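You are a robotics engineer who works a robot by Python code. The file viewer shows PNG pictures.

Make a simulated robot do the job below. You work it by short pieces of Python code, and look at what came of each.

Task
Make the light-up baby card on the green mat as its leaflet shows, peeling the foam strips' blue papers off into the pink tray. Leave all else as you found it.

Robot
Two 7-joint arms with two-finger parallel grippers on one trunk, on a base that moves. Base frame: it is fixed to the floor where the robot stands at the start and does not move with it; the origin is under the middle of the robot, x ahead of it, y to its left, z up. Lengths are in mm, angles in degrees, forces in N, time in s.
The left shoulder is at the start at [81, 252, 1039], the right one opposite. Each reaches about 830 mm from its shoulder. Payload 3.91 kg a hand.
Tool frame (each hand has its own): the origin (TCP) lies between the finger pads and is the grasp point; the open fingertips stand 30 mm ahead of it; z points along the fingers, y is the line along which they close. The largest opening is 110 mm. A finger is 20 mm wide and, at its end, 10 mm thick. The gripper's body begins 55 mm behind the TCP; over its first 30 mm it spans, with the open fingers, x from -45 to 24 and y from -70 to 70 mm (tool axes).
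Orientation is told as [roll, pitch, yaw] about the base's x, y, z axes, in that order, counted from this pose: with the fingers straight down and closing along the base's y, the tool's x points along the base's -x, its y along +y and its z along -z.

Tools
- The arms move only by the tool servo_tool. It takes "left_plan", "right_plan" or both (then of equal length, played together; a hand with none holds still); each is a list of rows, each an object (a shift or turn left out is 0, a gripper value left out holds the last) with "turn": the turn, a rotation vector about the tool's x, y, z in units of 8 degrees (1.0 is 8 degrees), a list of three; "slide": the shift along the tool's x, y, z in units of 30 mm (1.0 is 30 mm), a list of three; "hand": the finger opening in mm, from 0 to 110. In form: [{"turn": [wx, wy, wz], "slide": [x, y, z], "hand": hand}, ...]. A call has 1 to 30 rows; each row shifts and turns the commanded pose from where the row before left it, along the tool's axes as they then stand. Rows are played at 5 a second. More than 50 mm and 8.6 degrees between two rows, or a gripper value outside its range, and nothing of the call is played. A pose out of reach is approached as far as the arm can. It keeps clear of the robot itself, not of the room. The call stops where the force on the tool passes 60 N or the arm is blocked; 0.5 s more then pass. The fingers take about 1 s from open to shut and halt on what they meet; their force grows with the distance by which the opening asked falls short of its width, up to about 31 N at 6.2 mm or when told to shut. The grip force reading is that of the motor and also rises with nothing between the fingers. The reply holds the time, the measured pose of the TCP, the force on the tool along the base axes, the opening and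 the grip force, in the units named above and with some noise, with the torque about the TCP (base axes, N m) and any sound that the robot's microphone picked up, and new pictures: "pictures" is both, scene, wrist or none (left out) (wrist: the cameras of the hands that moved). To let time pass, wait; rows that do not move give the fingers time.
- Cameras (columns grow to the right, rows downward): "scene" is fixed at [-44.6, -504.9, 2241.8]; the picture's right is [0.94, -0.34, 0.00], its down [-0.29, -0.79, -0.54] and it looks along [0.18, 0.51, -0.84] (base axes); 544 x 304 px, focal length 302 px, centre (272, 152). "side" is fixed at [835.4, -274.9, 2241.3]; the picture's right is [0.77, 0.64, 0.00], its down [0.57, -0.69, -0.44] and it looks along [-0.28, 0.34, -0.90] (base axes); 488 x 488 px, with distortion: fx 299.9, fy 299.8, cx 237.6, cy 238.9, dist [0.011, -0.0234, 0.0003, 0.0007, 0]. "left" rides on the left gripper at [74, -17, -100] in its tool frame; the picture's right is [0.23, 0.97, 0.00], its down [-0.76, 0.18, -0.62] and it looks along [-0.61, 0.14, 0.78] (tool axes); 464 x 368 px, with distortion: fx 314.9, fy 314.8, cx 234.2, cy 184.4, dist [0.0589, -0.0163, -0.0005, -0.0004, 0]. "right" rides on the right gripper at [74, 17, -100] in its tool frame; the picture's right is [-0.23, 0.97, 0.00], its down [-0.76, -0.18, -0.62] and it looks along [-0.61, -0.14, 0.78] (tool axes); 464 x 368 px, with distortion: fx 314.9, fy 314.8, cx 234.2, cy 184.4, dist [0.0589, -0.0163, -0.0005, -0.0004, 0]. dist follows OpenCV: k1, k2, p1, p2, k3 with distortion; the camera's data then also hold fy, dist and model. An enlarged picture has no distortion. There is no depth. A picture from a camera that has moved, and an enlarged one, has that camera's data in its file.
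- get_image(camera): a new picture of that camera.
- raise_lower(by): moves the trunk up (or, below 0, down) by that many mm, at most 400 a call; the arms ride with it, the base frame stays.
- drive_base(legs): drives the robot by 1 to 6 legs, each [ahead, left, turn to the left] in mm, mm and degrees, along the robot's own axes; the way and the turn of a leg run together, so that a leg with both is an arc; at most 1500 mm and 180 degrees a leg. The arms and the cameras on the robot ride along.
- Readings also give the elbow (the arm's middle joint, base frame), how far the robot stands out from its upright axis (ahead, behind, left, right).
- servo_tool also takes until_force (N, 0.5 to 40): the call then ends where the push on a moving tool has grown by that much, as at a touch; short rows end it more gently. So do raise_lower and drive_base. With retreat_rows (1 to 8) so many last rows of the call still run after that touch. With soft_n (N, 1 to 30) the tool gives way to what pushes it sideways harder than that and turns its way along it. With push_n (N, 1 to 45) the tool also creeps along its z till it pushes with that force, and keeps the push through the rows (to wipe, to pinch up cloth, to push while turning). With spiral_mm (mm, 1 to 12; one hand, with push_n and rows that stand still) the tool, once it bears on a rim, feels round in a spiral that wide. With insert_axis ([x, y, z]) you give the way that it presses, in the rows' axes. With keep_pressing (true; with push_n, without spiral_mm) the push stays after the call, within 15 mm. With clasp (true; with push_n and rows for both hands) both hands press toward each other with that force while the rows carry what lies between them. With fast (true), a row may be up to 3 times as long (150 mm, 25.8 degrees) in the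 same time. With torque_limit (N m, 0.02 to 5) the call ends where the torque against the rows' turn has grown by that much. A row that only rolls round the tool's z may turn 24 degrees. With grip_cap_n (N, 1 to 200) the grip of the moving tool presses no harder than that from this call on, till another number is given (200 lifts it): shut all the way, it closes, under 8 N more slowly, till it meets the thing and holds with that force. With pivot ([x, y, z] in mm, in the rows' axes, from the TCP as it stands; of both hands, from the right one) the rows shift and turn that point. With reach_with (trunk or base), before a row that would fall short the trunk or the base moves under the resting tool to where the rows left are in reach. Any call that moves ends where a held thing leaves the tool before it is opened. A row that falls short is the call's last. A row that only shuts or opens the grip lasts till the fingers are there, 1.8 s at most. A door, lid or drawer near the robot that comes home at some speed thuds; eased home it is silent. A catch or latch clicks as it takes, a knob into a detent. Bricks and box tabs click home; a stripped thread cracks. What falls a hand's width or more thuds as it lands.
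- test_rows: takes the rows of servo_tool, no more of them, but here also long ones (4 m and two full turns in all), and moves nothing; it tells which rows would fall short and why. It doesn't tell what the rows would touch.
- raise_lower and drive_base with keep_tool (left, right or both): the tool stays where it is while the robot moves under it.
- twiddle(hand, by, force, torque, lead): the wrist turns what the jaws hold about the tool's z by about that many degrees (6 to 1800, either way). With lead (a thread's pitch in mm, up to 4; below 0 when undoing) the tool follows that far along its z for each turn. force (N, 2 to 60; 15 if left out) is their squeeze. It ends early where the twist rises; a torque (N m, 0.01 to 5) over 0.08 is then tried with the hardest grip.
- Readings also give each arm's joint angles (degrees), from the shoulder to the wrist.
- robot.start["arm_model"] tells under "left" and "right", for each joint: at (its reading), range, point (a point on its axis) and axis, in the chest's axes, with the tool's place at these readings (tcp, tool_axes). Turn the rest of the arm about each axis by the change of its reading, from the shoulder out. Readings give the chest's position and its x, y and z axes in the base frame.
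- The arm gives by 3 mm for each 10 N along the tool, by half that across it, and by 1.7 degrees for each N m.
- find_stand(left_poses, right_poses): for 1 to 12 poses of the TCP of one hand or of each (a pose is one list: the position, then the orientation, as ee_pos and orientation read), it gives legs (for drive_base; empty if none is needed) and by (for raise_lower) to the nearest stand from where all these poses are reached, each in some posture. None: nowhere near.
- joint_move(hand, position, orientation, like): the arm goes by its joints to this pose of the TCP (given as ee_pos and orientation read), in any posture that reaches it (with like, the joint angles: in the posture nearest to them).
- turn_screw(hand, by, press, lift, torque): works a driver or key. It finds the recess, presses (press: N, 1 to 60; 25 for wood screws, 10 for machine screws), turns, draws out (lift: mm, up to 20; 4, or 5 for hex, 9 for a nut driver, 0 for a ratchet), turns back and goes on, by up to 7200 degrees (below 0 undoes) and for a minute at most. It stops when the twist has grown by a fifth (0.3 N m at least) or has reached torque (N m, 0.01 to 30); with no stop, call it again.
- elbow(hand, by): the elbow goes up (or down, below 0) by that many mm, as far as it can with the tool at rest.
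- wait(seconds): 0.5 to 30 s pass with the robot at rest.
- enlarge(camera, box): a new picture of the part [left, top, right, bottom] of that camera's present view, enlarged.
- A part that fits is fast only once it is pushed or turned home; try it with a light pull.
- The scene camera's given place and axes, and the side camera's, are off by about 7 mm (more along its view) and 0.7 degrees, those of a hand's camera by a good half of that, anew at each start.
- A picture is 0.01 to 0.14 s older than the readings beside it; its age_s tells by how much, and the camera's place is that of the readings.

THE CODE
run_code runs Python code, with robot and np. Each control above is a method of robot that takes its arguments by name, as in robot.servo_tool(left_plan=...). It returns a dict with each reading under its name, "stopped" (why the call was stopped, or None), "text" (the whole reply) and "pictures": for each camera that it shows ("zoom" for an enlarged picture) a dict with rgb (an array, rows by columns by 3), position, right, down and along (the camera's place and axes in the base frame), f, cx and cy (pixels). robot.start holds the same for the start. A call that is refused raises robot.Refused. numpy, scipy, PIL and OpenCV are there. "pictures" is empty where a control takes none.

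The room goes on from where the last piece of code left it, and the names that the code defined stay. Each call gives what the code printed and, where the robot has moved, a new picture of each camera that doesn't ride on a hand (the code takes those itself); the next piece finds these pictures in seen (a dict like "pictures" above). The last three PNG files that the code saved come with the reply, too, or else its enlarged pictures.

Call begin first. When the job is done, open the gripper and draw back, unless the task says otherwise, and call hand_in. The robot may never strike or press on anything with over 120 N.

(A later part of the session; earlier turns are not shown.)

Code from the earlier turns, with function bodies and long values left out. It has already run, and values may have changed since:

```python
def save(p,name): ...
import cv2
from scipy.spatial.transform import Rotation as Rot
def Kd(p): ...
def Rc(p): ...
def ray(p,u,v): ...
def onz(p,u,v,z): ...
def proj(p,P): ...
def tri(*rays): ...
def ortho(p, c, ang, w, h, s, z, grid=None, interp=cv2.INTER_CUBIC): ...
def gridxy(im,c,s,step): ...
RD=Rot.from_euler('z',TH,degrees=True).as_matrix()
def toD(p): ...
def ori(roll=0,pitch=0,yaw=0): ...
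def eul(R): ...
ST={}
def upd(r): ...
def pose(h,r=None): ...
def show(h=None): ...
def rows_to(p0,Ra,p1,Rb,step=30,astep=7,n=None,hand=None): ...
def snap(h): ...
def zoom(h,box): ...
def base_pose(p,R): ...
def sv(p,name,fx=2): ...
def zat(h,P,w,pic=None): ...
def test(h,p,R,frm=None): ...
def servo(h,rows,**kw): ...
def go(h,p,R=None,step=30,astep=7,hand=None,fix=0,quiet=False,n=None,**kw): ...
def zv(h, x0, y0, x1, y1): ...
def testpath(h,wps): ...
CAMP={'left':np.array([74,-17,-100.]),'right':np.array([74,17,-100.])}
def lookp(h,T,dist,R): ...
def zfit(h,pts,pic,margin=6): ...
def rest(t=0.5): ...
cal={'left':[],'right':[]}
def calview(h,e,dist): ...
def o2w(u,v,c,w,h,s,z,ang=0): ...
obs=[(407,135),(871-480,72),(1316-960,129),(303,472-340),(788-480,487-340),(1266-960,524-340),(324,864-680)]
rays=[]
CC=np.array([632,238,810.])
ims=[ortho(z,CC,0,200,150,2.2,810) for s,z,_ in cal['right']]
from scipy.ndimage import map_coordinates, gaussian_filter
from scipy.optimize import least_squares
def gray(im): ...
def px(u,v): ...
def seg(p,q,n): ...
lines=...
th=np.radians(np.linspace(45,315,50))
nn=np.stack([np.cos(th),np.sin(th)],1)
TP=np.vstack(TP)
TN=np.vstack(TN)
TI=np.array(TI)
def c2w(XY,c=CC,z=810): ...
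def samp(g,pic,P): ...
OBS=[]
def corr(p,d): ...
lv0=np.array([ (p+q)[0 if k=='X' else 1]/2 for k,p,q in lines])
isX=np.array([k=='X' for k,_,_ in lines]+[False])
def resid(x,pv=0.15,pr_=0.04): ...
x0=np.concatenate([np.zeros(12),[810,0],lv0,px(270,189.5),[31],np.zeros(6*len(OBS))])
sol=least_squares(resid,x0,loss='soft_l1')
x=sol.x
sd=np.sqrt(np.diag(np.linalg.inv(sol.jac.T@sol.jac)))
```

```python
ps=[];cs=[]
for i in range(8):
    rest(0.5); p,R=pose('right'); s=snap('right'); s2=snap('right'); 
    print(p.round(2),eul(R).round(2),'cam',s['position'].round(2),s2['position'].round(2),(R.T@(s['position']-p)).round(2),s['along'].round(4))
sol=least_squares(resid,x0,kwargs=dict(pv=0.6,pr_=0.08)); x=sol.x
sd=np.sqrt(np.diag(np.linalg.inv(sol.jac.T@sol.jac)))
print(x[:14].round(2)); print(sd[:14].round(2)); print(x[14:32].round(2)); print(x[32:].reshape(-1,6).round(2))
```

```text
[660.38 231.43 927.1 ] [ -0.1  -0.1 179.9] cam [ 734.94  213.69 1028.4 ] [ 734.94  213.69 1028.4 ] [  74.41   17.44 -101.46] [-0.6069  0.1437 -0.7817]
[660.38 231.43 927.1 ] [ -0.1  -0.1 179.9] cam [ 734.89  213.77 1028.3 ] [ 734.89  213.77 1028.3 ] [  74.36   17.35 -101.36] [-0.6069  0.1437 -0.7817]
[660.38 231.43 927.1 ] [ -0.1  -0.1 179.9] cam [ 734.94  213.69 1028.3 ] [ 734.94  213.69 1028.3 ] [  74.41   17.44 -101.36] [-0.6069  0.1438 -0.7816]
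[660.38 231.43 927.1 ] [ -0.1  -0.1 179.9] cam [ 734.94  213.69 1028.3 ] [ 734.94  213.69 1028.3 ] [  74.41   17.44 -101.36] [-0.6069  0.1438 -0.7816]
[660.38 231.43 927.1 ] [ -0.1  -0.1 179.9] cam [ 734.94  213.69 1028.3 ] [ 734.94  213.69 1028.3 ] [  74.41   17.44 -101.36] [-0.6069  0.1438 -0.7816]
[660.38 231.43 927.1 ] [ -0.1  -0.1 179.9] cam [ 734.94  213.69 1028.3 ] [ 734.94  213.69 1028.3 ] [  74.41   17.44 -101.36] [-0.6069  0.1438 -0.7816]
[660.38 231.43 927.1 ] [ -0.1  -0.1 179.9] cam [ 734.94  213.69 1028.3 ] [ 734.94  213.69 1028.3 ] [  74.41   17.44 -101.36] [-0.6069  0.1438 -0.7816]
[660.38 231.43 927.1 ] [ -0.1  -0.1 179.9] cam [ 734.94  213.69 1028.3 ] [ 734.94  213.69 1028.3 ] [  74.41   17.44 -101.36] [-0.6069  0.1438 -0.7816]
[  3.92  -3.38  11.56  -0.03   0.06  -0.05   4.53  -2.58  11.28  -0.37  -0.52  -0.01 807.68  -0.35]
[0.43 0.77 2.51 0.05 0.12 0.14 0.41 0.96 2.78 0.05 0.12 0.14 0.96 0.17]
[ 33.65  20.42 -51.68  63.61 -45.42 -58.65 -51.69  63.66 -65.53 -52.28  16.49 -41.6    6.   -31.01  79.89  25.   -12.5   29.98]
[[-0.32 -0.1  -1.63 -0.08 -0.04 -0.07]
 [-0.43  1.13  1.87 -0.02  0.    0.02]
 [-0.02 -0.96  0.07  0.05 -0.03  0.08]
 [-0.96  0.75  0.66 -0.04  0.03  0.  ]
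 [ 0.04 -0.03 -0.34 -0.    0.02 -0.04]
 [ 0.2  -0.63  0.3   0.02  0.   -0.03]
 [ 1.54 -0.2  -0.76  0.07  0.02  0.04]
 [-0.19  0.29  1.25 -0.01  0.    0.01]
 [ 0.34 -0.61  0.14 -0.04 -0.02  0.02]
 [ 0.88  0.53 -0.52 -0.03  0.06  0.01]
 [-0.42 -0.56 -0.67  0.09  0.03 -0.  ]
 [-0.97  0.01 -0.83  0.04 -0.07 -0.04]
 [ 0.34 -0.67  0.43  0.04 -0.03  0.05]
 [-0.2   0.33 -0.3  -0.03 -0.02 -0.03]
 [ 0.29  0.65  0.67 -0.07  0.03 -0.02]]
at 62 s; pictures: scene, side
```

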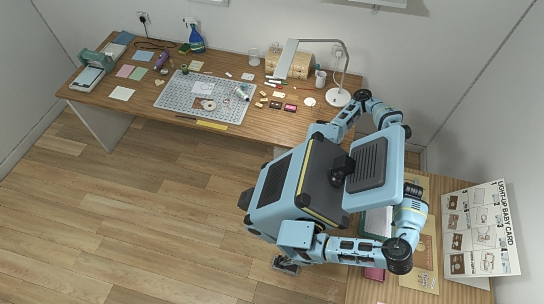

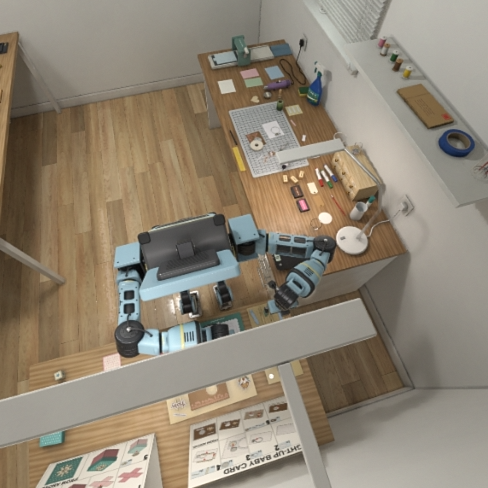

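```python
for h in cal:
    for s,z,(p,R) in cal[h]: print(h,(R.T@(s['position']-p)).round(2),(R.T@s['along']).round(4),(R.T@s['right']).round(4), (z['position']-s['position']).round(2))
def resid(x,pv=0.15,pr_=0.04,OBS=OBS):
    dl,dr=x[:6],x[6:12]; z0,tht=x[12:14]; lv=np.append(x[14:29],0); cx,cy,rr=x[29:32]; V=x[32:].reshape(-1,6); out=[]
    c,s=np.cos(np.radians(tht)),np.sin(np.radians(tht)); sc=(lv[3]-lv[2]+lv[7]-lv[6])/240
    for (h,z,xn,ti),v in zip(OBS,V):
        q=corr(z,(dl if h=='left' else dr)+v); r=xn@Rc(q); P=q['position']+r*((z0-q['position'][2])/r[:,2])[:,None]
        X=-(P[:,1]-CC[1]);Y=P[:,0]-CC[0]; X,Y=c*X+s*Y,-s*X+c*Y
        e=np.where(ti==15,np.hypot(X-cx,Y-cy)-rr,np.where(isX[ti],X,Y)-lv[ti]); out.append(e/0.2/sc)
    out.append((V/np.array([pv]*3+[pr_]*3)).ravel()); out.append(x[:12]/np.tile([5,5,5,.6,.6,.6],2))
    return np.concatenate(out)
def rep(sol):
    x=sol.x; sd=np.sqrt(np.diag(np.linalg.inv(sol.jac.T@sol.jac)))
    print(x[:14].round(2)); print(sd[:14].round(2)); print(x[14:32].round(2)); print(x[32:].reshape(-1,6).round(2),sol.cost)
sol=least_squares(resid,x0,kwargs=dict(pv=0.6,pr_=0.08)); rep(sol)
OBS2=[]
allc=[(h,c) for h in cal for c in cal[h]]
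for (h,z,xn,ti),(_,(s,_,(p,R))) in zip(OBS,allc):
    q=dict(z); q['position']=p+R@CAMP[h]; OBS2.append((h,q,xn,ti))
sol2=least_squares(resid,x0,kwargs=dict(pv=0.6,pr_=0.08,OBS=OBS2)); rep(sol2)
```

```text
left [  73.15  -16.66 -101.3 ] [-0.6081  0.1437  0.7807] [ 0.2275  0.9738 -0.0022] [0. 0. 0.]
left [ 73.6  -17.49 -99.75] [-0.6077  0.1414  0.7816] [0.227  0.9739 0.0005] [0. 0. 0.]
left [  72.78  -16.93 -100.86] [-0.6058  0.143   0.7827] [ 0.2297  0.9732 -0.0001] [0. 0. 0.]
left [ 73.37 -15.96 -99.49] [-0.6073  0.1421  0.7817] [0.228  0.9737 0.0001] [0. 0. 0.]
left [  73.09  -16.76 -100.66] [-0.6046  0.142   0.7837] [ 0.2269  0.9739 -0.0013] [0. 0. 0.]
left [  72.52  -16.72 -100.14] [-0.6061  0.142   0.7826] [ 0.2273  0.9738 -0.0006] [0. 0. 0.]
left [  73.95  -18.16 -100.38] [-0.6067  0.1408  0.7824] [0.227  0.9739 0.0007] [0. 0. 0.]
right [  73.9    16.29 -100.9 ] [-0.6072 -0.1425  0.7817] [-0.2265  0.9741  0.0016] [0. 0. 0.]
right [  71.69   15.52 -100.32] [-0.6061 -0.1404  0.7829] [-0.2257  0.9742  0.    ] [0. 0. 0.]
right [  72.43   15.16 -100.43] [-0.6073 -0.1434  0.7815] [-0.2286  0.9735  0.0011] [0. 0. 0.]
right [ 71.77  17.   -99.6 ] [-0.6082 -0.1423  0.7809] [-0.2274  0.9737  0.0004] [0. 0. 0.]
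right [  73.7    18.71 -100.  ] [-0.6086 -0.1406  0.7809] [-0.2264  0.974  -0.0011] [0. 0. 0.]
right [  72.29   17.74 -102.09] [-0.6063 -0.141   0.7826] [-0.2267  0.9739 -0.0003] [0. 0. 0.]
right [  75.09   18.06 -100.62] [-0.6071 -0.1415  0.7819] [-0.2278  0.9737 -0.0007] [0. 0. 0.]
right [  74.41   17.44 -101.36] [-0.6058 -0.1416  0.7829] [-0.2262  0.9741  0.0012] [0. 0. 0.]
[  4.16  -1.61   2.15  -0.04   0.03  -0.03   4.78   0.28   0.8   -0.37  -0.54   0.02 808.47  -0.39]
[0.38 0.76 2.54 0.04 0.1  0.11 0.36 0.95 2.81 0.04 0.09 0.11 0.95 0.14]
[ 35.05  21.26 -53.98  66.15 -47.34 -61.13 -53.99  66.19 -68.42 -54.6   17.16 -43.36   6.23 -32.33  83.1   25.92 -13.04  31.24]
[[-0.18 -0.16 -1.83 -0.12 -0.07 -0.08]
 [-0.4   1.1   1.24 -0.02  0.04  0.03]
 [-0.1  -0.9   0.6   0.03 -0.02  0.09]
 [-1.34  0.74  0.74 -0.03  0.06  0.01]
 [-0.04 -0.15  0.12  0.    0.02 -0.05]
 [ 0.17 -0.68 -0.01  0.01  0.   -0.04]
 [ 1.95  0.03 -0.81  0.13 -0.03  0.04]
 [-0.17  0.4   1.32  0.    0.02  0.02]
 [ 0.56 -0.43 -0.35 -0.07 -0.02  0.02]
 [ 0.89  0.44 -0.58 -0.03  0.07  0.01]
 [-0.63 -0.36 -0.61  0.1   0.05 -0.  ]
 [-0.94 -0.06 -0.43  0.06 -0.07 -0.04]
 [ 0.32 -0.68  0.04  0.03 -0.05  0.04]
 [-0.13  0.14 -0.45 -0.03 -0.03 -0.03]
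 [ 0.17  0.53  1.08 -0.07  0.03 -0.02]] 467.42446733926073
[  4.28  -1.83   1.99  -0.05   0.02  -0.04   4.89   0.49   0.18  -0.37  -0.53   0.   806.48  -0.37]
[0.38 0.76 2.54 0.04 0.1  0.11 0.36 0.95 2.81 0.04 0.09 0.11 0.95 0.14]
[ 34.69  20.79 -54.65  66.49 -48.38 -62.28 -54.67  66.52 -69.21 -55.28  16.66 -44.37   5.64 -33.25  83.57  25.91 -13.8   31.5 ]
[[-0.37  0.03 -2.64 -0.14 -0.08 -0.08]
 [-0.76 -0.26  0.37  0.01  0.03  0.02]
 [-0.16 -0.46  0.61  0.01 -0.02  0.09]
 [-0.67  0.02  1.32  0.    0.08  0.02]
 [ 0.45  0.27  0.25 -0.    0.04 -0.04]
 [ 0.42  0.12  0.93 -0.    0.01 -0.03]
 [ 1.15  0.26 -0.82  0.12 -0.06  0.03]
 [-0.3   0.03  0.71  0.02  0.01  0.02]
 [-0.15  0.1   0.18 -0.07 -0.04  0.01]
 [-0.24  0.8   0.27 -0.06  0.02 -0.  ]
 [-0.1  -0.46  0.66  0.1   0.07  0.01]
 [-0.07 -1.21 -0.47  0.09 -0.04 -0.02]
 [ 0.66  0.68 -0.49 -0.02 -0.04  0.03]
 [-0.06 -0.43 -1.19  0.   -0.03 -0.03]
 [ 0.32  0.5   0.33 -0.07  0.04 -0.02]] 463.79830624511663
at 62 s; pictures: none, as the robot has not moved
```

```python
OBS3=[]
for (h,z,xn,ti),(_,(s,_,(p,R))) in zip(OBS,allc):
    q=dict(z); q['position']=(p+R@CAMP[h]+z['position'])/2; OBS3.append((h,q,xn,ti))
sol3=least_squares(resid,x0,kwargs=dict(pv=0.6,pr_=0.08,OBS=OBS3)); rep(sol3)
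DEL={'left':sol3.x[:6].copy(),'right':sol3.x[6:12].copy()}
AX={'left':np.array([[0.2275,0.9738,0],[0,0,0],[-0.6066,0.1418,0.7822]]),'right':np.array([[-0.2272,0.9738,0],[0,0,0],[-0.6066,-0.1418,0.7822]])}
for h in AX:
    A=AX[h]; A[2]/=np.linalg.norm(A[2]); A[0]-=A[2]*(A[0]@A[2]); A[0]/=np.linalg.norm(A[0]); A[1]=np.cross(A[2],A[0])
def intool(h,pic):
    q=dict(pic); q['position']=CAMP[h].copy(); q['right'],q['down'],q['along']=AX[h]; return corr(q,DEL[h])
for h in AX: print(h,intool(h,{})['position'])
def draw(im,pic,P,col=(255,0,0),fx=2,closed=False,dots=False):
    uv=proj(pic,np.array(P,float)); H,W=pic['rgb'].shape[:2]
    q=np.stack([(W-1-uv[:,0]+.5)*fx-.5,(H-1-uv[:,1]+.5)*fx-.5],1)
    if dots:
        for t in q: cv2.circle(im,(int(t[0]*16),int(t[1]*16)),32,col,-1,cv2.LINE_AA,4)
    else: cv2.polylines(im,[np.round(q*16).astype(np.int32)],closed,col,1,cv2.LINE_AA,4)
def big(pic,fx=2): return cv2.resize(np.ascontiguousarray(pic['rgb'][::-1,::-1]),None,fx=fx,fy=fx,interpolation=cv2.INTER_CUBIC)
def drawf(im,h,pic,gap,col=(255,0,0)):
    q=intool(h,pic)
    for s in(-1,1):
        draw(im,q,[[10,s*gap/2,-10],[10,s*gap/2,30],[-10,s*gap/2,30],[-10,s*gap/2,-10]],col)
        draw(im,q,[[10,s*gap/2,30],[10,s*(gap/2+10),30],[10,s*(gap/2+10),0]],col)
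go('right',[620,150,930],ori(0,0,-90))
go('right',[600,60,930],ori(0,0,0),hand=20); servo('right',[{'hand':20}]); show('right')
servo('left',[{'hand':20}]); show('left')
for h,n in(('left','a.png'),('right','b.png')):
    q=intool(h,snap(h)); z=zat(h,[0,0,22],130,q); im=big(z); drawf(im,h,z,ST[h+'_finger_gap']); save(im,n)
```

```text
[  4.22  -1.73   2.1   -0.04   0.03  -0.03   4.83   0.37   0.53  -0.37  -0.53   0.01 807.47  -0.38]
[0.38 0.76 2.54 0.04 0.1  0.11 0.36 0.95 2.81 0.04 0.09 0.11 0.95 0.14]
[ 34.86  21.02 -54.31  66.31 -47.86 -61.7  -54.32  66.35 -68.81 -54.93  16.9  -43.86   5.94 -32.78  83.33  25.91 -13.42  31.37]
[[-0.28 -0.07 -2.24 -0.13 -0.08 -0.08]
 [-0.58  0.42  0.81 -0.01  0.03  0.02]
 [-0.13 -0.68  0.61  0.02 -0.02  0.09]
 [-1.01  0.38  1.03 -0.01  0.07  0.01]
 [ 0.21  0.06  0.18 -0.    0.03 -0.05]
 [ 0.29 -0.28  0.46  0.01  0.01 -0.03]
 [ 1.55  0.14 -0.82  0.12 -0.05  0.04]
 [-0.23  0.21  1.02  0.01  0.01  0.02]
 [ 0.21 -0.16 -0.08 -0.07 -0.03  0.02]
 [ 0.33  0.62 -0.15 -0.04  0.05  0.01]
 [-0.36 -0.41  0.02  0.1   0.06  0.  ]
 [-0.51 -0.63 -0.45  0.08 -0.06 -0.03]
 [ 0.49  0.   -0.23  0.   -0.04  0.04]
 [-0.1  -0.15 -0.82 -0.02 -0.03 -0.03]
 [ 0.25  0.52  0.7  -0.07  0.03 -0.02]] 458.22768579749055
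left [ 74.99862774 -12.90261695 -97.27735789]
right [ 72.29573151  21.56535361 -99.81746474]
right p [620.3 151.3 930.7] e [ -0.    0.1 -89.7] F [ 0.2 -0.8  0.2] gap 110.3 gf 0.0 q [142.9, 21.3, -95.9, 113.5, -72.8, 84.2, 0.0] stop None
right p [599.8  58.7 929.8] e [-0.2  0.3 -0.1] F [ 0.1 -0.7  0. ] gap 19.9 gf 0.1 q [137.4, 38.5, -89.8, 126.3, -75.5, 90.9, -92.1] stop None
right p [599.6  58.6 930.1] e [-0.1  0.4 -0.3] F [ 0.5  0.3 -0.2] gap 19.9 gf 0.0 q [137.5, 38.5, -89.8, 126.3, -75.5, 90.9, -91.9] stop None
left p [599.6 500.6 959.5] e [-0.4 -0.1  0.4] F [-0.3 -1.  -0.1] gap 20.1 gf 0.1 q [130.2, 70.2, -75.5, 128.6, -74.8, 104.4, -119.0] stop None
at 70 s; pictures: scene, side, a.png, b.png
```

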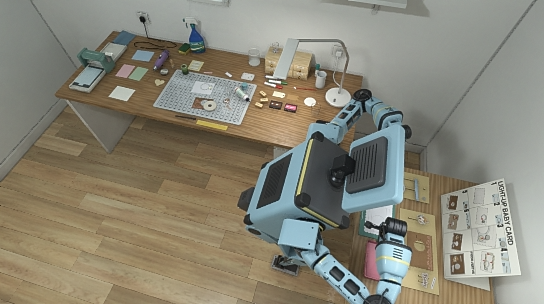

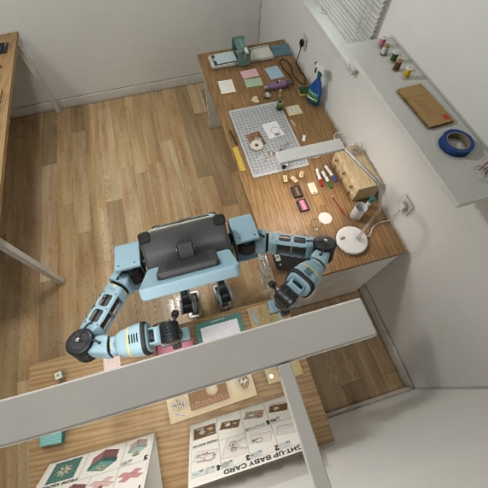

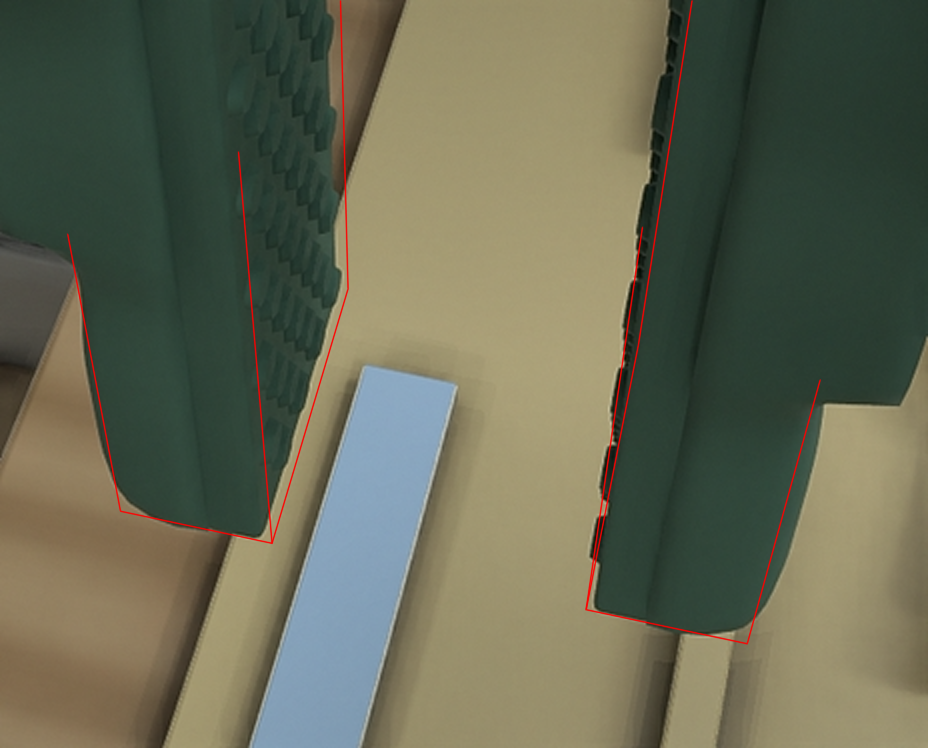

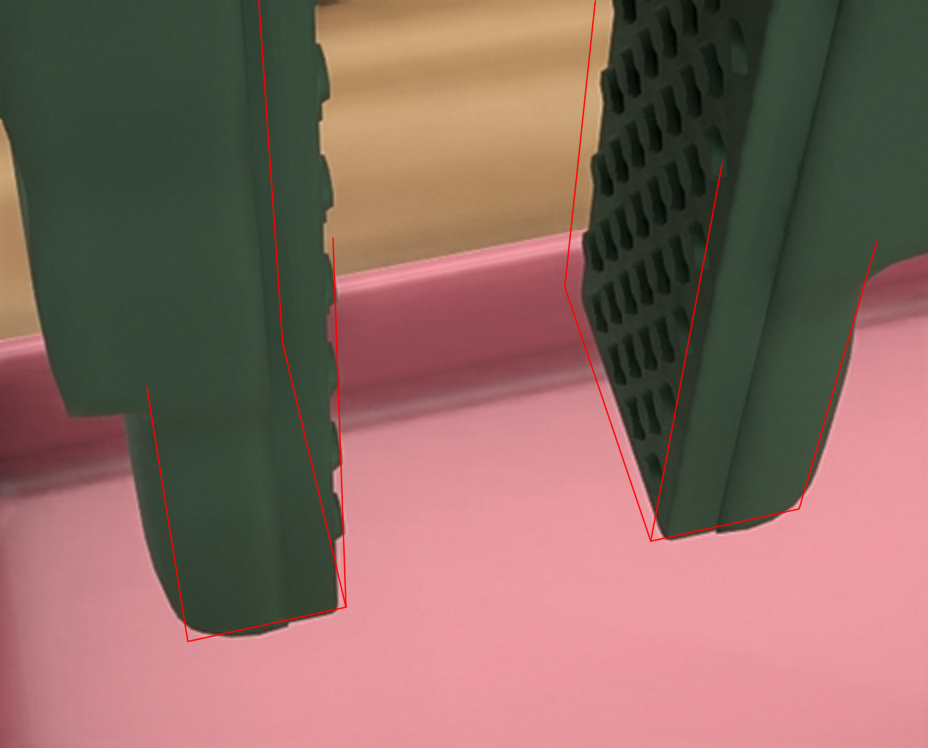

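```python
def fixp(h,q):
    p,R=pose(h); q=dict(q); q['position']=(q['position']+p+R@CAMP[h])/2; q=corr(q,DEL[h]); q['h']=h
    # tool pose that goes with this picture
    t=intool(h,{}); Rt=Rc(q).T@Rc(t); q['R']=Rt; q['p']=q['position']-Rt@t['position']; return q
def S_(h): return fixp(h,snap(h))
def Z_(h,P,w): return fixp(h,zat(h,P,w,S_(h)))
def ZF(h,pts,m=6): return fixp(h,zfit(h,pts,S_(h),m))
def F(h): return RD.T@np.array(ST[h+'_force'],float)
def mv(h,d,n=None,step=30,**kw):
    p,R=pose(h); d=np.array(d,float); n=n or max(1,int(np.ceil(np.linalg.norm(d)/step)))
    rows=[{'slide':list(map(float,R.T@d/n/30))} for i in range(n)]
    return servo(h,rows,**kw)
def touch(h,dist,f=2,step=1.0):
    r=mv(h,[0,0,-dist],n=min(30,int(np.ceil(dist/step))),until_force=f); print(r['stopped']); rest(0.5); show(h); return r
go('right',[635,265,900],ori(),hand=10)
go('right',[635,265,848],ori())
r=touch('right',16,2,0.6); print(r['text'])
for i in range(4):
    mv('right',[0,0,-0.5]); rest(0.6); print(pose('right')[0].round(1),F('right').round(1))
for i in range(7):
    mv('right',[0,0,0.5]); rest(0.6); print(pose('right')[0].round(1),F('right').round(1))
```

```text
right p [636.  263.9 898.9] e [-0.4 -0.2  0.2] F [-1.1 -0.5  0.1] gap 9.7 gf 0.0 q [134.2, 1.6, -92.5, 94.6, -79.7, 87.4, -87.7] stop None
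right p [633.  266.1 848.5] e [ 0.1 -0.2  0.2] F [ 0.1  0.4 -0.7] gap 9.7 gf 0.0 q [129.6, 1.4, -96.3, 95.6, -84.8, 83.2, -86.7] stop None
stopped in row 20 (right hand): the force on the tool changed by as much as was asked; the commanded pose now lies on the row's line, as far along as the tool got
right p [632.2 266.  838.8] e [ 0.2 -0.2  0.2] F [ 0.5 -0.7  1.5] gap 9.7 gf 0.1 q [128.6, 1.3, -97.1, 95.7, -85.8, 82.4, -86.4] stop None
t: 77.3
left_ee_pos: [778.3, 66.2, 959.4]
left_orientation: [-0.4, -0.1, -34.6]
left_force: [0.6, 0.5, -0.2]
left_torque: [0.0, -0.01, -0.03]
left_finger_gap: 20.1
left_grasp_force: 0.0
left_joint angles: [131.1, 70.2, -76.1, 128.5, -74.4, 104.3, -119.0]
left_elbow: [777.1, 363.4, 1066.0]
right_ee_pos: [670.4, -144.8, 838.8]
right_orientation: [0.2, -0.2, -34.8]
right_force: [0.3, -0.4, 1.1]
right_torque: [0.02, 0.0, 0.0]
right_finger_gap: 9.7
right_grasp_force: 0.1
right_joint angles: [128.6, 1.3, -97.1, 95.6, -85.8, 82.4, -86.4]
right_elbow: [486.3, -389.4, 1063.1]
right joints allow a turn about the tool's z of: [260.0, -80.0]
trunk travel left (down, up): [-301.0, 214.0]
robot x, y, heading: [279.6, 33.2, -35.4]
stands out: [488.0, 316.0, 625.0, 310.0]
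chest position: [332.4, -0.9, 1050.8]
chest axes: [[0.6819, -0.4787, -0.553], [0.5745, 0.8185, 0.0], [0.4526, -0.3177, 0.8332]]
stopped in row 20 (right hand): the force on the tool changed by as much as was asked; the commanded pose now lies on the row's line, as far along as the tool got
[632.2 266.  838.8] [-0.4  0.2  1. ]
[632.2 266.3 838.8] [ 1.5 -1.8  2.4]
[631.8 266.1 838.8] [1.9 0.9 2.4]
[631.9 266.2 838.8] [ 1.  -0.   4.6]
[631.9 266.2 838.8] [-0.3 -1.   5.4]
[631.9 266.2 838.8] [ 0.6 -0.9  2.1]
[631.9 266.2 838.8] [ 0.7 -0.7  3.1]
[631.8 266.1 838.9] [0.  0.1 0.5]
[631.8 266.1 838.9] [-0.4  0.1  1.1]
[631.8 266.3 839.2] [-0.9 -0.4 -0.3]
[631.8 266.3 839.2] [0.2 0.3 1.3]
at 88 s; pictures: scene, side
```

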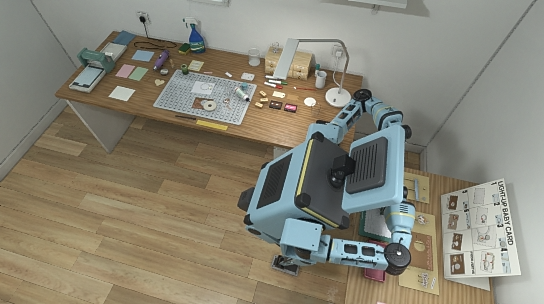

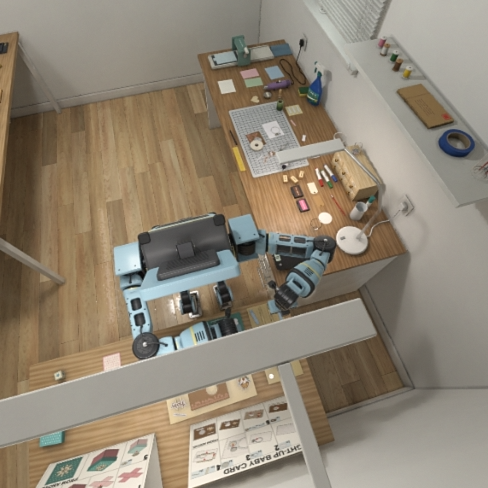

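```python
ZC=808.5
mv('right',[0,0,60]); go('right',[620,20,950],ori(),hand=110)
V={}
def view(h,name,T,dist,e,half=(60,60)):
    R=ori(*e); p=lookp(h,T,dist,R); t=test(h,p,R)
    if 'every' not in t: print(name,t[:300]); return
    go(h,p,R); rest(0.5); s=S_(h)
    z=ZF(h,[np.array(T,float)+[i*half[0],j*half[1],0] for i in(-1,1) for j in(-1,1)],2)
    V[name]=(s,z); return z
servo('left',[{'hand':110}])
view('left','ringA',[700,440,815],220,(0,0,0),(50,45))
view('left','ringB',[700,440,815],220,(0,0,90),(50,45))
save(np.hstack([ortho(V[k][0],[690,455],0,200,340,2.5,817) for k in('ringA','ringB')]),'a.png')
save(np.hstack([ortho(V[k][1],[700,440],0,110,130,5,817) for k in('ringA','ringB')]),'b.png')
```

```text
right p [617.8  20.8 951. ] e [ 0.1  0.1 -0.2] F [ 0.2  0.  -0.8] gap 109.6 gf 0.0 q [140.1, 44.7, -87.6, 124.0, -72.7, 94.7, -99.6] stop None
left p [682.5 437.  913.1] e [0. 0. 0.] F [ 0.1 -0.9  0.6] gap 109.7 gf 0.2 q [126.3, 53.2, -81.3, 114.7, -84.1, 99.1, -117.9] stop None
left p [703.5 421.7 913.5] e [ 0.2 -0.2 90. ] F [0.9 0.3 0.1] gap 109.7 gf 0.2 q [128.5, 48.9, -84.1, 109.4, -83.9, 98.1, -28.9] stop None
at 98 s; pictures: scene, side, a.png, b.png
```

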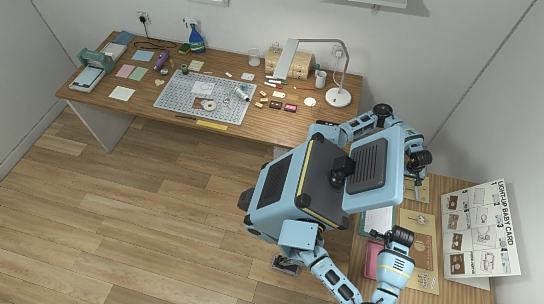

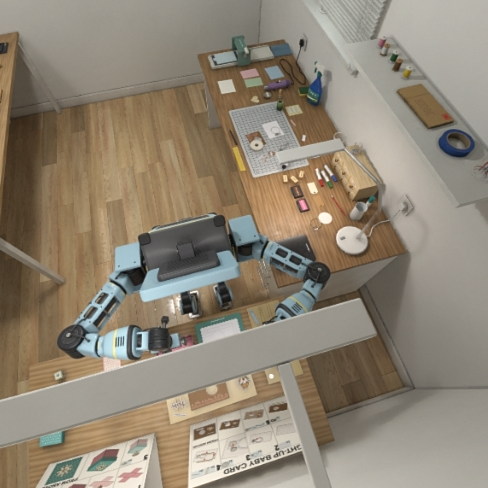

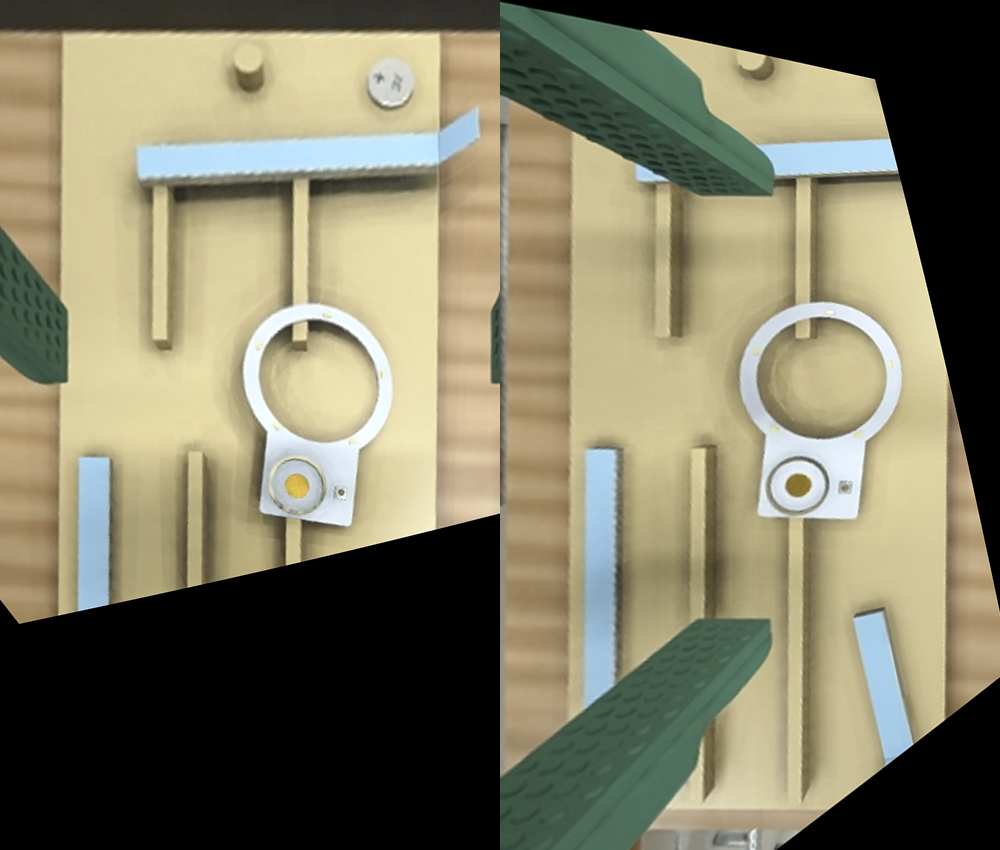

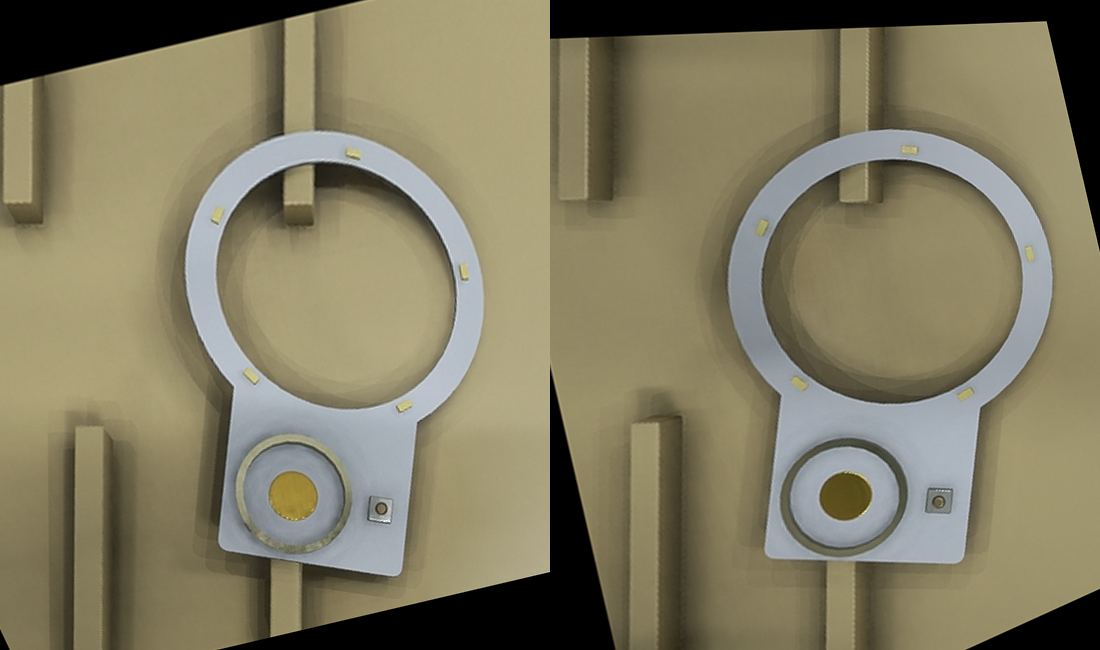

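```python
def oray(pic,u,v,c,w,h,s,z,ang=0):
    P=o2w(u,v,c,w,h,s,z,ang); d=P-pic['position']; return pic['position'],d/np.linalg.norm(d)
O=([700,440],110,130,5,817)
pairs={'led1':((353,153),(909,149)),'led2':((217,215),(762,227)),'led3':((464,271),(1030,254)),'led4':((251,376),(799,383)),'led5':((404,406),(965,394)),'gold':((293,496),(846,496)),'btn':((381,509),(938,502)),'cL':((218,550),(764,558)),'cR':((400,577),(965,563)),'nL':((233,387),(780,394)),'nR':((417,422),(981,406)),'rail':((284,205),(840,201)),'rail2':((77,427),(632,423)),'rail3':((4,203),(558,199))}
RP={}
for k,(p,q) in pairs.items():
    P,e=tri(oray(V['ringA'][1],*p,*O),oray(V['ringB'][1],q[0]-550,q[1],*O)); RP[k]=P; print(k,P.round(1),np.round(e,2))
```

```text
led1 [735.5 424.2 815. ] [0.24 0.24]
led2 [719.7 450.9 820.6] [0.26 0.26]
led3 [714.3 401.2 810.1] [0.33 0.33]
led4 [688.8 444.4 819. ] [0.23 0.23]
led5 [685.6 413.8 812.2] [0.21 0.21]
gold [665.8 436.2 816.5] [0.24 0.24]
btn [663.9 418.6 814.2] [0.17 0.17]
cL [654.3 450.9 819.5] [0.13 0.13]
cR [650.6 414.4 811.1] [0.43 0.43]
nL [686.6 448.  819.1] [0.15 0.15]
nR [682.8 411.  810.7] [0.22 0.22]
rail [725.  438.2 815. ] [0.24 0.24]
rail2 [680.1 480.  815.3] [0.16 0.16]
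rail3 [725.3 494.7 815.4] [0.08 0.08]
at 98 s; pictures: none, as the robot has not moved
```

```python
tv=[]
def touchview(h,xy,yaw):
    go(h,[xy[0],xy[1],900],ori(0,0,yaw),hand=70,quiet=True)
    go(h,[xy[0],xy[1],846],ori(0,0,yaw),quiet=True); rest(0.5)
    r=touch(h,12,2,0.6)
    s=snap(h); z=zoom(h,[70,0,390,254]); tv.append((h,s,z,pose(h)))
    mv(h,[0,0,62])
touchview('left',[625,238],90)
touchview('left',[632,250],0)
go('left',[620,480,950],ori(0,0,0))
touchview('right',[625,238],-90)
touchview('right',[632,226],0)
go('right',[620,20,950],ori(),hand=110)
save(np.hstack([t[2]['rgb'][::-1,::-1] for t in tv]),'a.png')
```

```text
stopped in row 14 (left hand): the force on the tool changed by as much as was asked; the commanded pose now lies on the row's line, as far along as the tool got
left p [626.6 237.3 837.6] e [-0.   0.3 89.9] F [ 0.2 -0.5 -0.6] gap 70.1 gf 0.1 q [123.0, 23.5, -90.3, 115.7, -91.0, 89.5, 2.2] stop None
stopped in row 17 (left hand): the force on the tool changed by as much as was asked; the commanded pose now lies on the row's line, as far along as the tool got
left p [631.9 249.7 839.2] e [0.4 0.1 0.2] F [ 0.4  0.6 -0.4] gap 70.1 gf 0.1 q [120.2, 25.1, -87.5, 115.8, -92.5, 92.6, -89.2] stop None
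left p [622.3 480.4 951. ] e [-0.2  0.1 -0. ] F [-1.1  0.1 -0.2] gap 70.1 gf 0.1 q [124.4, 64.5, -71.7, 125.2, -78.1, 105.1, -117.6] stop None
stopped in row 17 (right hand): the force on the tool changed by as much as was asked; the commanded pose now lies on the row's line, as far along as the tool got
right p [623.8 239.  838.9] e [ -0.2   0.4 -89.7] F [-0.1  0.3  0.4] gap 69.9 gf 0.0 q [135.0, 5.2, -103.1, 102.2, -81.0, 75.6, 4.2] stop None
stopped in row 17 (right hand): the force on the tool changed by as much as was asked; the commanded pose now lies on the row's line, as far along as the tool got
right p [632.2 225.7 838.4] e [-0.1  0.1 -0.1] F [-0.9  0.2  0.8] gap 69.9 gf 0.1 q [129.6, 8.1, -97.4, 102.7, -85.7, 82.4, -86.0] stop None
right p [619.4  20.  949.4] e [ 0.   0.1 -0.1] F [0.1 0.3 0.2] gap 109.8 gf 0.1 q [137.9, 44.8, -86.9, 123.8, -74.2, 95.2, -100.0] stop None
at 140 s; pictures: scene, side, a.png
```

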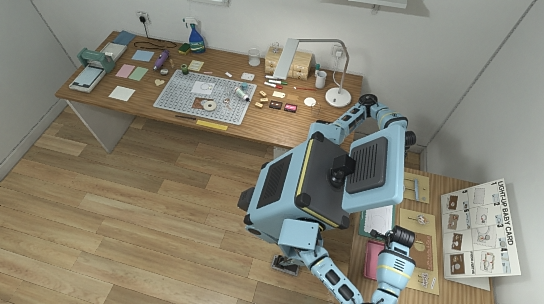

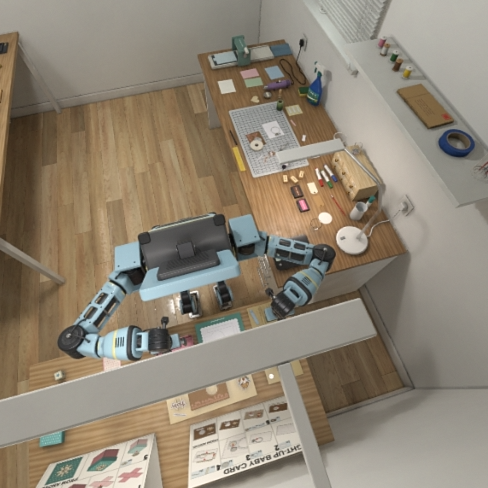

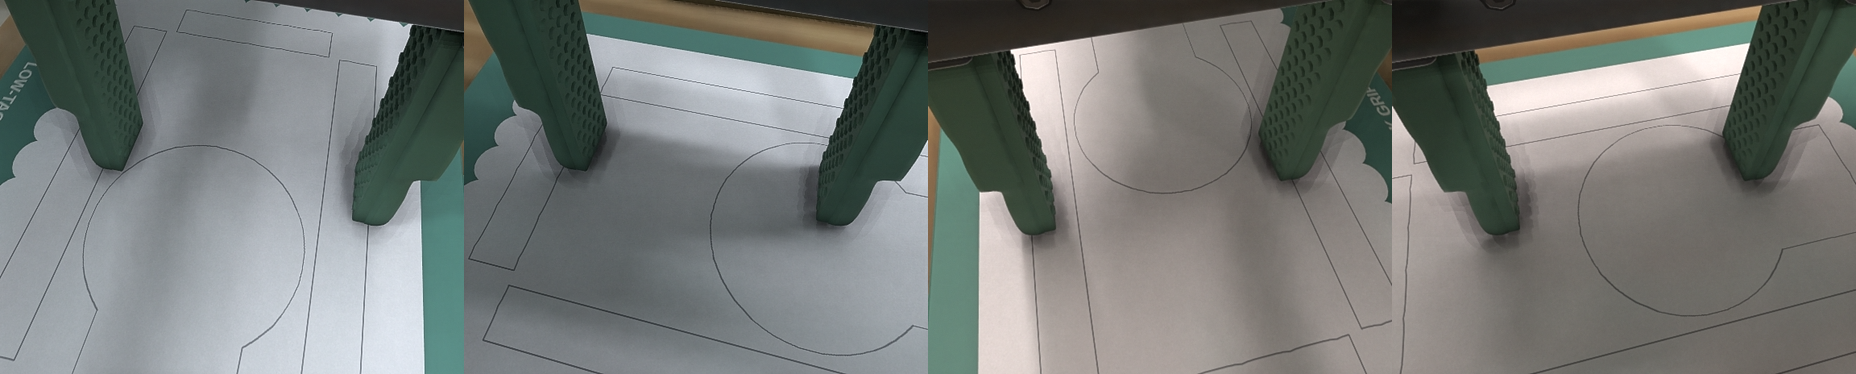

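```python
CARD={'x':sol3.x.copy()}
def cardmodel():
    x=CARD['x']; lv=x[14:29]; segs=[]
    def rect(yt,yb,xl,xr): return [((lv[xl],lv[yt]),(lv[xr],lv[yt]),yt),((lv[xl],lv[yb]),(lv[xr],lv[yb]),yb),((lv[xl],lv[yt]),(lv[xl],lv[yb]),xl),((lv[xr],lv[yt]),(lv[xr],lv[yb]),xr)]
    segs=rect(0,1,2,3)+rect(4,5,6,7)+rect(10,11,8,9)
    x0_=x[29]+np.sqrt(x[31]**2-((lv[12]-lv[13])/2)**2)
    segs+=[((x0_,lv[12]),(lv[14],lv[12]),12),((x0_,lv[13]),(lv[14],lv[13]),13),((lv[14],lv[12]),(lv[14],lv[13]),14)]
    P=[];N=[];I=[]
    for p,q,i in segs:
        p=np.array(p);q=np.array(q);n=max(6,int(np.linalg.norm(q-p)/2)); a_,b_=seg(p,q,n);P.append(a_);N.append(b_);I+=[i]*n
    th=np.radians(np.linspace(42,318,70)); nn=np.stack([np.cos(th),np.sin(th)],1); P.append(x[29:31]+x[31]*nn);N.append(nn);I+=[15]*70
    return np.vstack(P),np.vstack(N),np.array(I),segs
def C2W(XY,z=None):
    XY=np.asarray(XY,float); t=np.radians(CARD['x'][13]); c,s=np.cos(t),np.sin(t); z=ZC if z is None else z
    X=c*XY[...,0]-s*XY[...,1]; Y=s*XY[...,0]+c*XY[...,1]
    return np.stack([CC[0]+Y,CC[1]-X,np.full(X.shape,z)],-1)
def W2C(P):
    P=np.asarray(P,float); t=np.radians(CARD['x'][13]); c,s=np.cos(t),np.sin(t); X=-(P[...,1]-CC[1]);Y=P[...,0]-CC[0]
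    return np.stack([c*X+s*Y,-s*X+c*Y],-1)
def card_obs(z,rng=3.5,use=None):
    P,N,I,_=cardmodel()
    if use is not None: m=np.isin(I,use); P,N,I=P[m],N[m],I[m]
    g=gray(z['rgb']); sg=4; dk=(gaussian_filter(g,sg)-gaussian_filter(g,0.8))/(gaussian_filter(g,sg)+10)
    rgb=z['rgb'].astype(float); sat=(rgb.max(2)-rgb.min(2))/(rgb.max(2)+1); bad=cv2.dilate(((sat>0.25)|(g<45)).astype(np.uint8),np.ones((7,7)))>0
    dk[bad]=0; dkc=np.clip(dk,0,0.08); best=(-1,); ar=np.arange(-rng,rng+.01,.25)
    for dx in ar:
        sh=np.stack([np.full(len(ar),dx),ar],1); sc=np.nan_to_num(samp(dkc,z,C2W(P[None]+sh[:,None]))).sum(1); j=sc.argmax()
        if sc[j]>best[0]: best=(sc[j],sh[j])
    t=np.arange(-.9,.91,.03); XY=P[:,None]+best[1]+N[:,None]*t[None,:,None]
    pr=samp(dk,z,C2W(XY)); ok=~np.isnan(pr).any(1); pr=np.nan_to_num(pr); j=pr.argmax(1)
    ok&=(pr.max(1)>0.025)&(j>4)&(j<len(t)-5)&(np.nan_to_num(samp(bad.astype(float),z,C2W(XY))).max(1)<.1)
    w=np.clip(pr-pr.max(1,keepdims=True)*.5,0,None); tt=(w*t).sum(1)/(w.sum(1)+1e-9)
    uv=proj(z,C2W(P+best[1]+N*tt[:,None])); xn=np.stack([(uv[:,0]-z['cx'])/z['f'],(uv[:,1]-z['cy'])/z['f'],np.ones(len(uv))],1)
    return xn[ok],I[ok],P[ok],N[ok]
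OBS4=list(OBS3)
for h,s,z,(p,R) in tv:
    q=dict(z); q['position']=(p+R@CAMP[h]+z['position'])/2
    xn,ti,_,_=card_obs(corr(q,DEL[h])); print(len(ti)); OBS4.append((h,q,xn,ti))
def resid2(x):
    out=[resid(x,0.55,0.07,OBS4),[(x[12]-808.5)/0.3]]; Vv=x[32:].reshape(-1,6)
    for (h,q,_,_),v in list(zip(OBS4,Vv))[-4:]:
        d=x[:6] if h=='left' else x[6:12]; qq=corr(q,v); Rt=Rc(qq).T@AX[h]; p=qq['position']-Rt@CAMP[h]
        low=min((p+Rt@np.array([i*10,j*40,30]))[2] for i in(-1,1) for j in(-1,1))
        out.append([(low-x[12])/0.15])
    return np.concatenate(out)
sol4=least_squares(resid2,np.concatenate([sol3.x,np.zeros(24)])); rep(sol4)
```

```text
312
250
278
202
[  4.12  -1.51   2.15  -0.04   0.05  -0.04   4.81   0.86   0.21  -0.38  -0.53   0.   808.28  -0.37]
[0.31 0.19 0.45 0.03 0.08 0.1  0.3  0.18 0.48 0.03 0.08 0.1  0.19 0.13]
[ 34.82  21.   -54.21  66.2  -47.77 -61.58 -54.23  66.24 -68.68 -54.83  16.89 -43.78   5.94 -32.71  83.19  25.86 -13.38  31.31]
[[-0.29  0.18 -2.45 -0.13 -0.06 -0.07]
 [-0.56  0.75  0.73 -0.03  0.02  0.02]
 [-0.05 -0.56  0.27  0.02 -0.02  0.08]
 [-0.71  0.65  0.79 -0.02  0.06  0.01]
 [ 0.23  0.31 -0.1  -0.01  0.03 -0.04]
 [ 0.28 -0.06  0.21 -0.01  0.01 -0.03]
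 [ 1.39  0.14 -1.14  0.09 -0.04  0.03]
 [-0.2   0.12  1.13  0.02  0.01  0.01]
 [ 0.24 -0.11  0.21 -0.06 -0.03  0.01]
 [ 0.33  0.45 -0.11 -0.03  0.05  0.  ]
 [-0.52 -0.51  0.2   0.1   0.05  0.  ]
 [-0.51 -0.73 -0.36  0.08 -0.05 -0.03]
 [ 0.49 -0.1  -0.1   0.01 -0.04  0.04]
 [-0.01 -0.36 -0.79 -0.   -0.02 -0.03]
 [ 0.25  0.43  0.79 -0.06  0.04 -0.02]
 [ 0.03 -0.18  0.22 -0.03  0.    0.  ]
 [-0.27 -0.27  0.27  0.08  0.01 -0.02]
 [-0.19  0.01  0.3  -0.02 -0.03  0.01]
 [ 0.19  0.06 -0.33 -0.01 -0.01 -0.  ]] 508.3303868258041
at 140 s; pictures: none, as the robot has not moved
```

```python
DEL={'left':sol4.x[:6].copy(),'right':sol4.x[6:12].copy()}; CARD['x']=sol4.x.copy(); ZC=808.3
def orthoP(p,o,ex,ey,w,h,s):
    W,H=int(w*s),int(h*s); U,Vv=np.meshgrid((np.arange(W)-W/2)/s,-(np.arange(H)-H/2)/s)
    P=np.array(o,float)+U[...,None]*ex+Vv[...,None]*ey; uv=proj(p,P).astype(np.float32)
    return cv2.remap(p['rgb'],uv[...,0],uv[...,1],cv2.INTER_CUBIC)
def ticks(im,s,step=10):
    H,W=im.shape[:2]; im=im.copy()
    for i in range(-30,31):
        for j in range(-30,31):
            u=int(round(W/2+i*step*s));v=int(round(H/2-j*step*s))
            if 0<=u<W and 0<=v<H: cv2.drawMarker(im,(u,v),(255,0,0),cv2.MARKER_CROSS,9 if i==0 and j==0 else 3,1)
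    return im
view('left','ringA',[680,432,815],170,(-12,0,-5),(45,35))
view('left','ringB',[690,432,815],180,(0,0,100),(45,35))
view('left','ringC',[690,432,815],180,(0,0,-55),(45,35))
pts=np.array([RP[k] for k in('gold','cL','cR','nL','nR')]+[RP['led%d'%i]-[0,0,.8] for i in range(1,6)])
A=np.c_[pts[:,:2]-[680,430],np.ones(len(pts))]; co=np.linalg.lstsq(A,pts[:,2],rcond=None)[0]; print(co,(A@co-pts[:,2]).round(2))
nrm=np.array([-co[0],-co[1],1]);nrm/=np.linalg.norm(nrm)
ey=(RP['nL']+RP['nR']-RP['cL']-RP['cR']); ey-=nrm*(ey@nrm); ey/=np.linalg.norm(ey); ex=np.cross(ey,nrm); print(ey,ex,nrm)
o=np.array([690,430,co@[10,0,1]])
save(np.hstack([ticks(orthoP(V[k][1],o,ex,ey,80,110,6),6) for k in('ringA','ringB','ringC')]),'a.png')
```

```text
left p [683.8 442.3 867. ] e [-12.    0.3  -5.2] F [ 0.5  0.7 -0.7] gap 70.1 gf 0.1 q [112.2, 58.8, -73.7, 113.7, -84.7, 89.4, -130.7] stop None
left p [690.9 431.9 878.2] e [  0.1  -0.1 100.2] F [-0.5  0.2  0.2] gap 70.1 gf 0.1 q [119.5, 52.0, -78.5, 113.8, -89.3, 98.4, -18.1] stop None
left p [688.7 433.3 877.1] e [  0.   -0.2 -54.1] F [0.3 0.1 0. ] gap 70.1 gf 0.0 q [118.8, 52.3, -78.3, 114.2, -89.6, 98.1, -172.4] stop None
[  0.00879873   0.21987659 815.018107  ] [-0.26 -0.13  0.25 -0.09  0.15  0.04  0.19 -0.3   0.09  0.06]
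[ 0.9952351  -0.09669911 -0.01250506] [-0.09712494 -0.97187267 -0.21454662] [-0.00859314 -0.21473889  0.97663369]
at 151 s; pictures: scene, side, a.png
```

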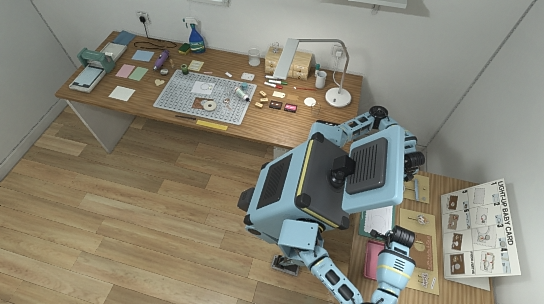

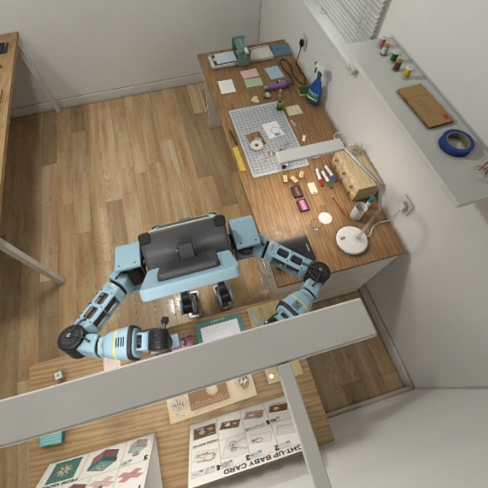

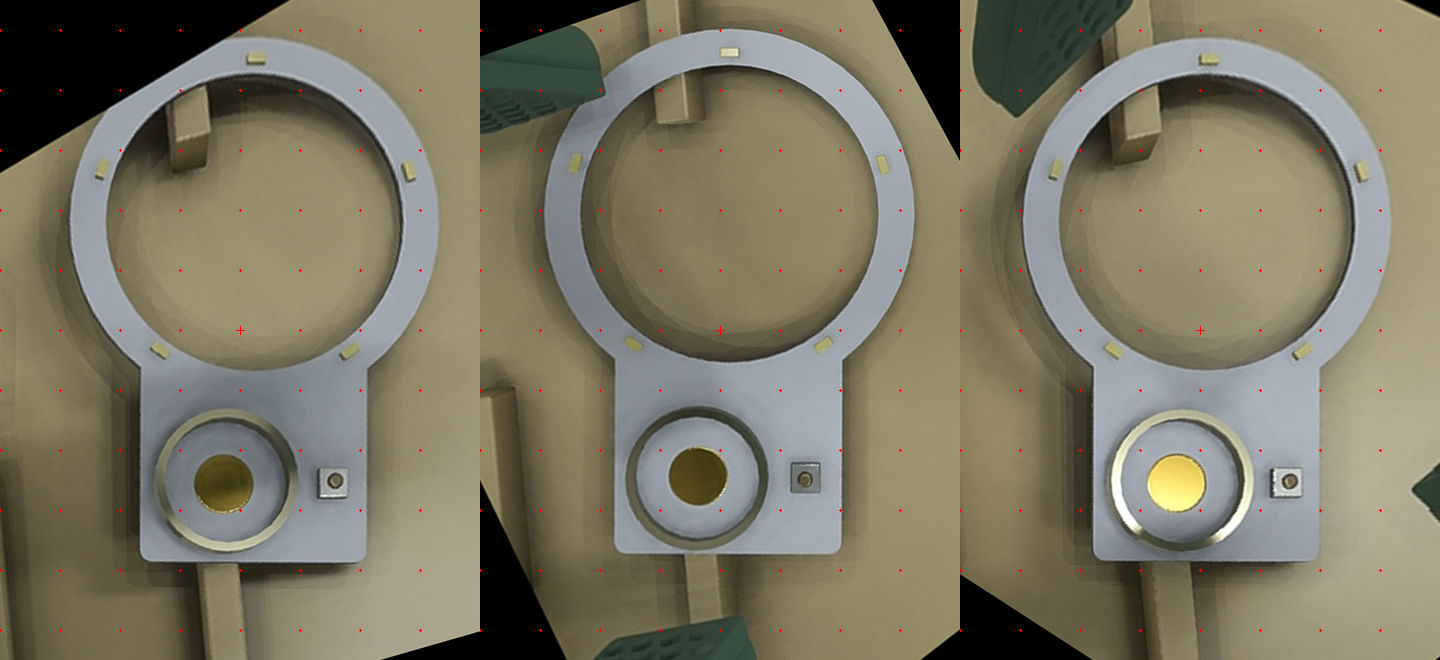

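```python
Rring=np.stack([-ey,-ex,-nrm],1)
Rg=Rring@Rot.from_euler('x',3.2,degrees=True).as_matrix(); print(eul(Rring),eul(Rg))
if abs(eul(Rg)[0])>abs(eul(Rring)[0]): Rg=Rring@Rot.from_euler('x',-3.2,degrees=True).as_matrix()
G=o+ex*1.5+ey*(-24)   # on ring top
print(G,eul(Rg))
go('left',G-Rg[:,2]*(30+35),Rg,hand=45)
go('left',G-Rg[:,2]*(30+7),Rg); rest(0.5)
z=Z_('left',G+ey*5,190); im=big(z); drawf(im,'left',z,ST['left_finger_gap'])
p,R=z['p'],z['R']
for s in(-1,1):
    draw(im,z,[p+R@np.array([i*10,s*(22.5+j*10),37]) for i,j in((1,0),(1,1),(-1,1),(-1,0))],(0,0,255),closed=True)
save(im,'a.png')
save(ticks(orthoP(z,p+R[:,2]*37,ex,ey,80,80,8),8),'b.png')
```

```text
[12.38991432  0.71650605 -5.54955747] [ 9.18991432  0.71650605 -5.54955747]
[665.96867019 430.86296973 815.08439591] [ 9.18991432  0.71650605 -5.54955747]
left p [665.8 420.8 880.1] e [ 9.   0.9 -5.7] F [-0.2  0.1  0.2] gap 44.8 gf 0.2 q [124.0, 48.1, -84.1, 118.5, -90.2, 103.7, -115.7] stop None
left p [667.1 424.4 851.9] e [ 9.3  0.5 -5.7] F [-0.5  0.7 -0.1] gap 44.8 gf 0.1 q [120.9, 49.0, -85.7, 119.3, -94.3, 101.4, -116.0] stop None
at 154 s; pictures: scene, side, a.png, b.png
```

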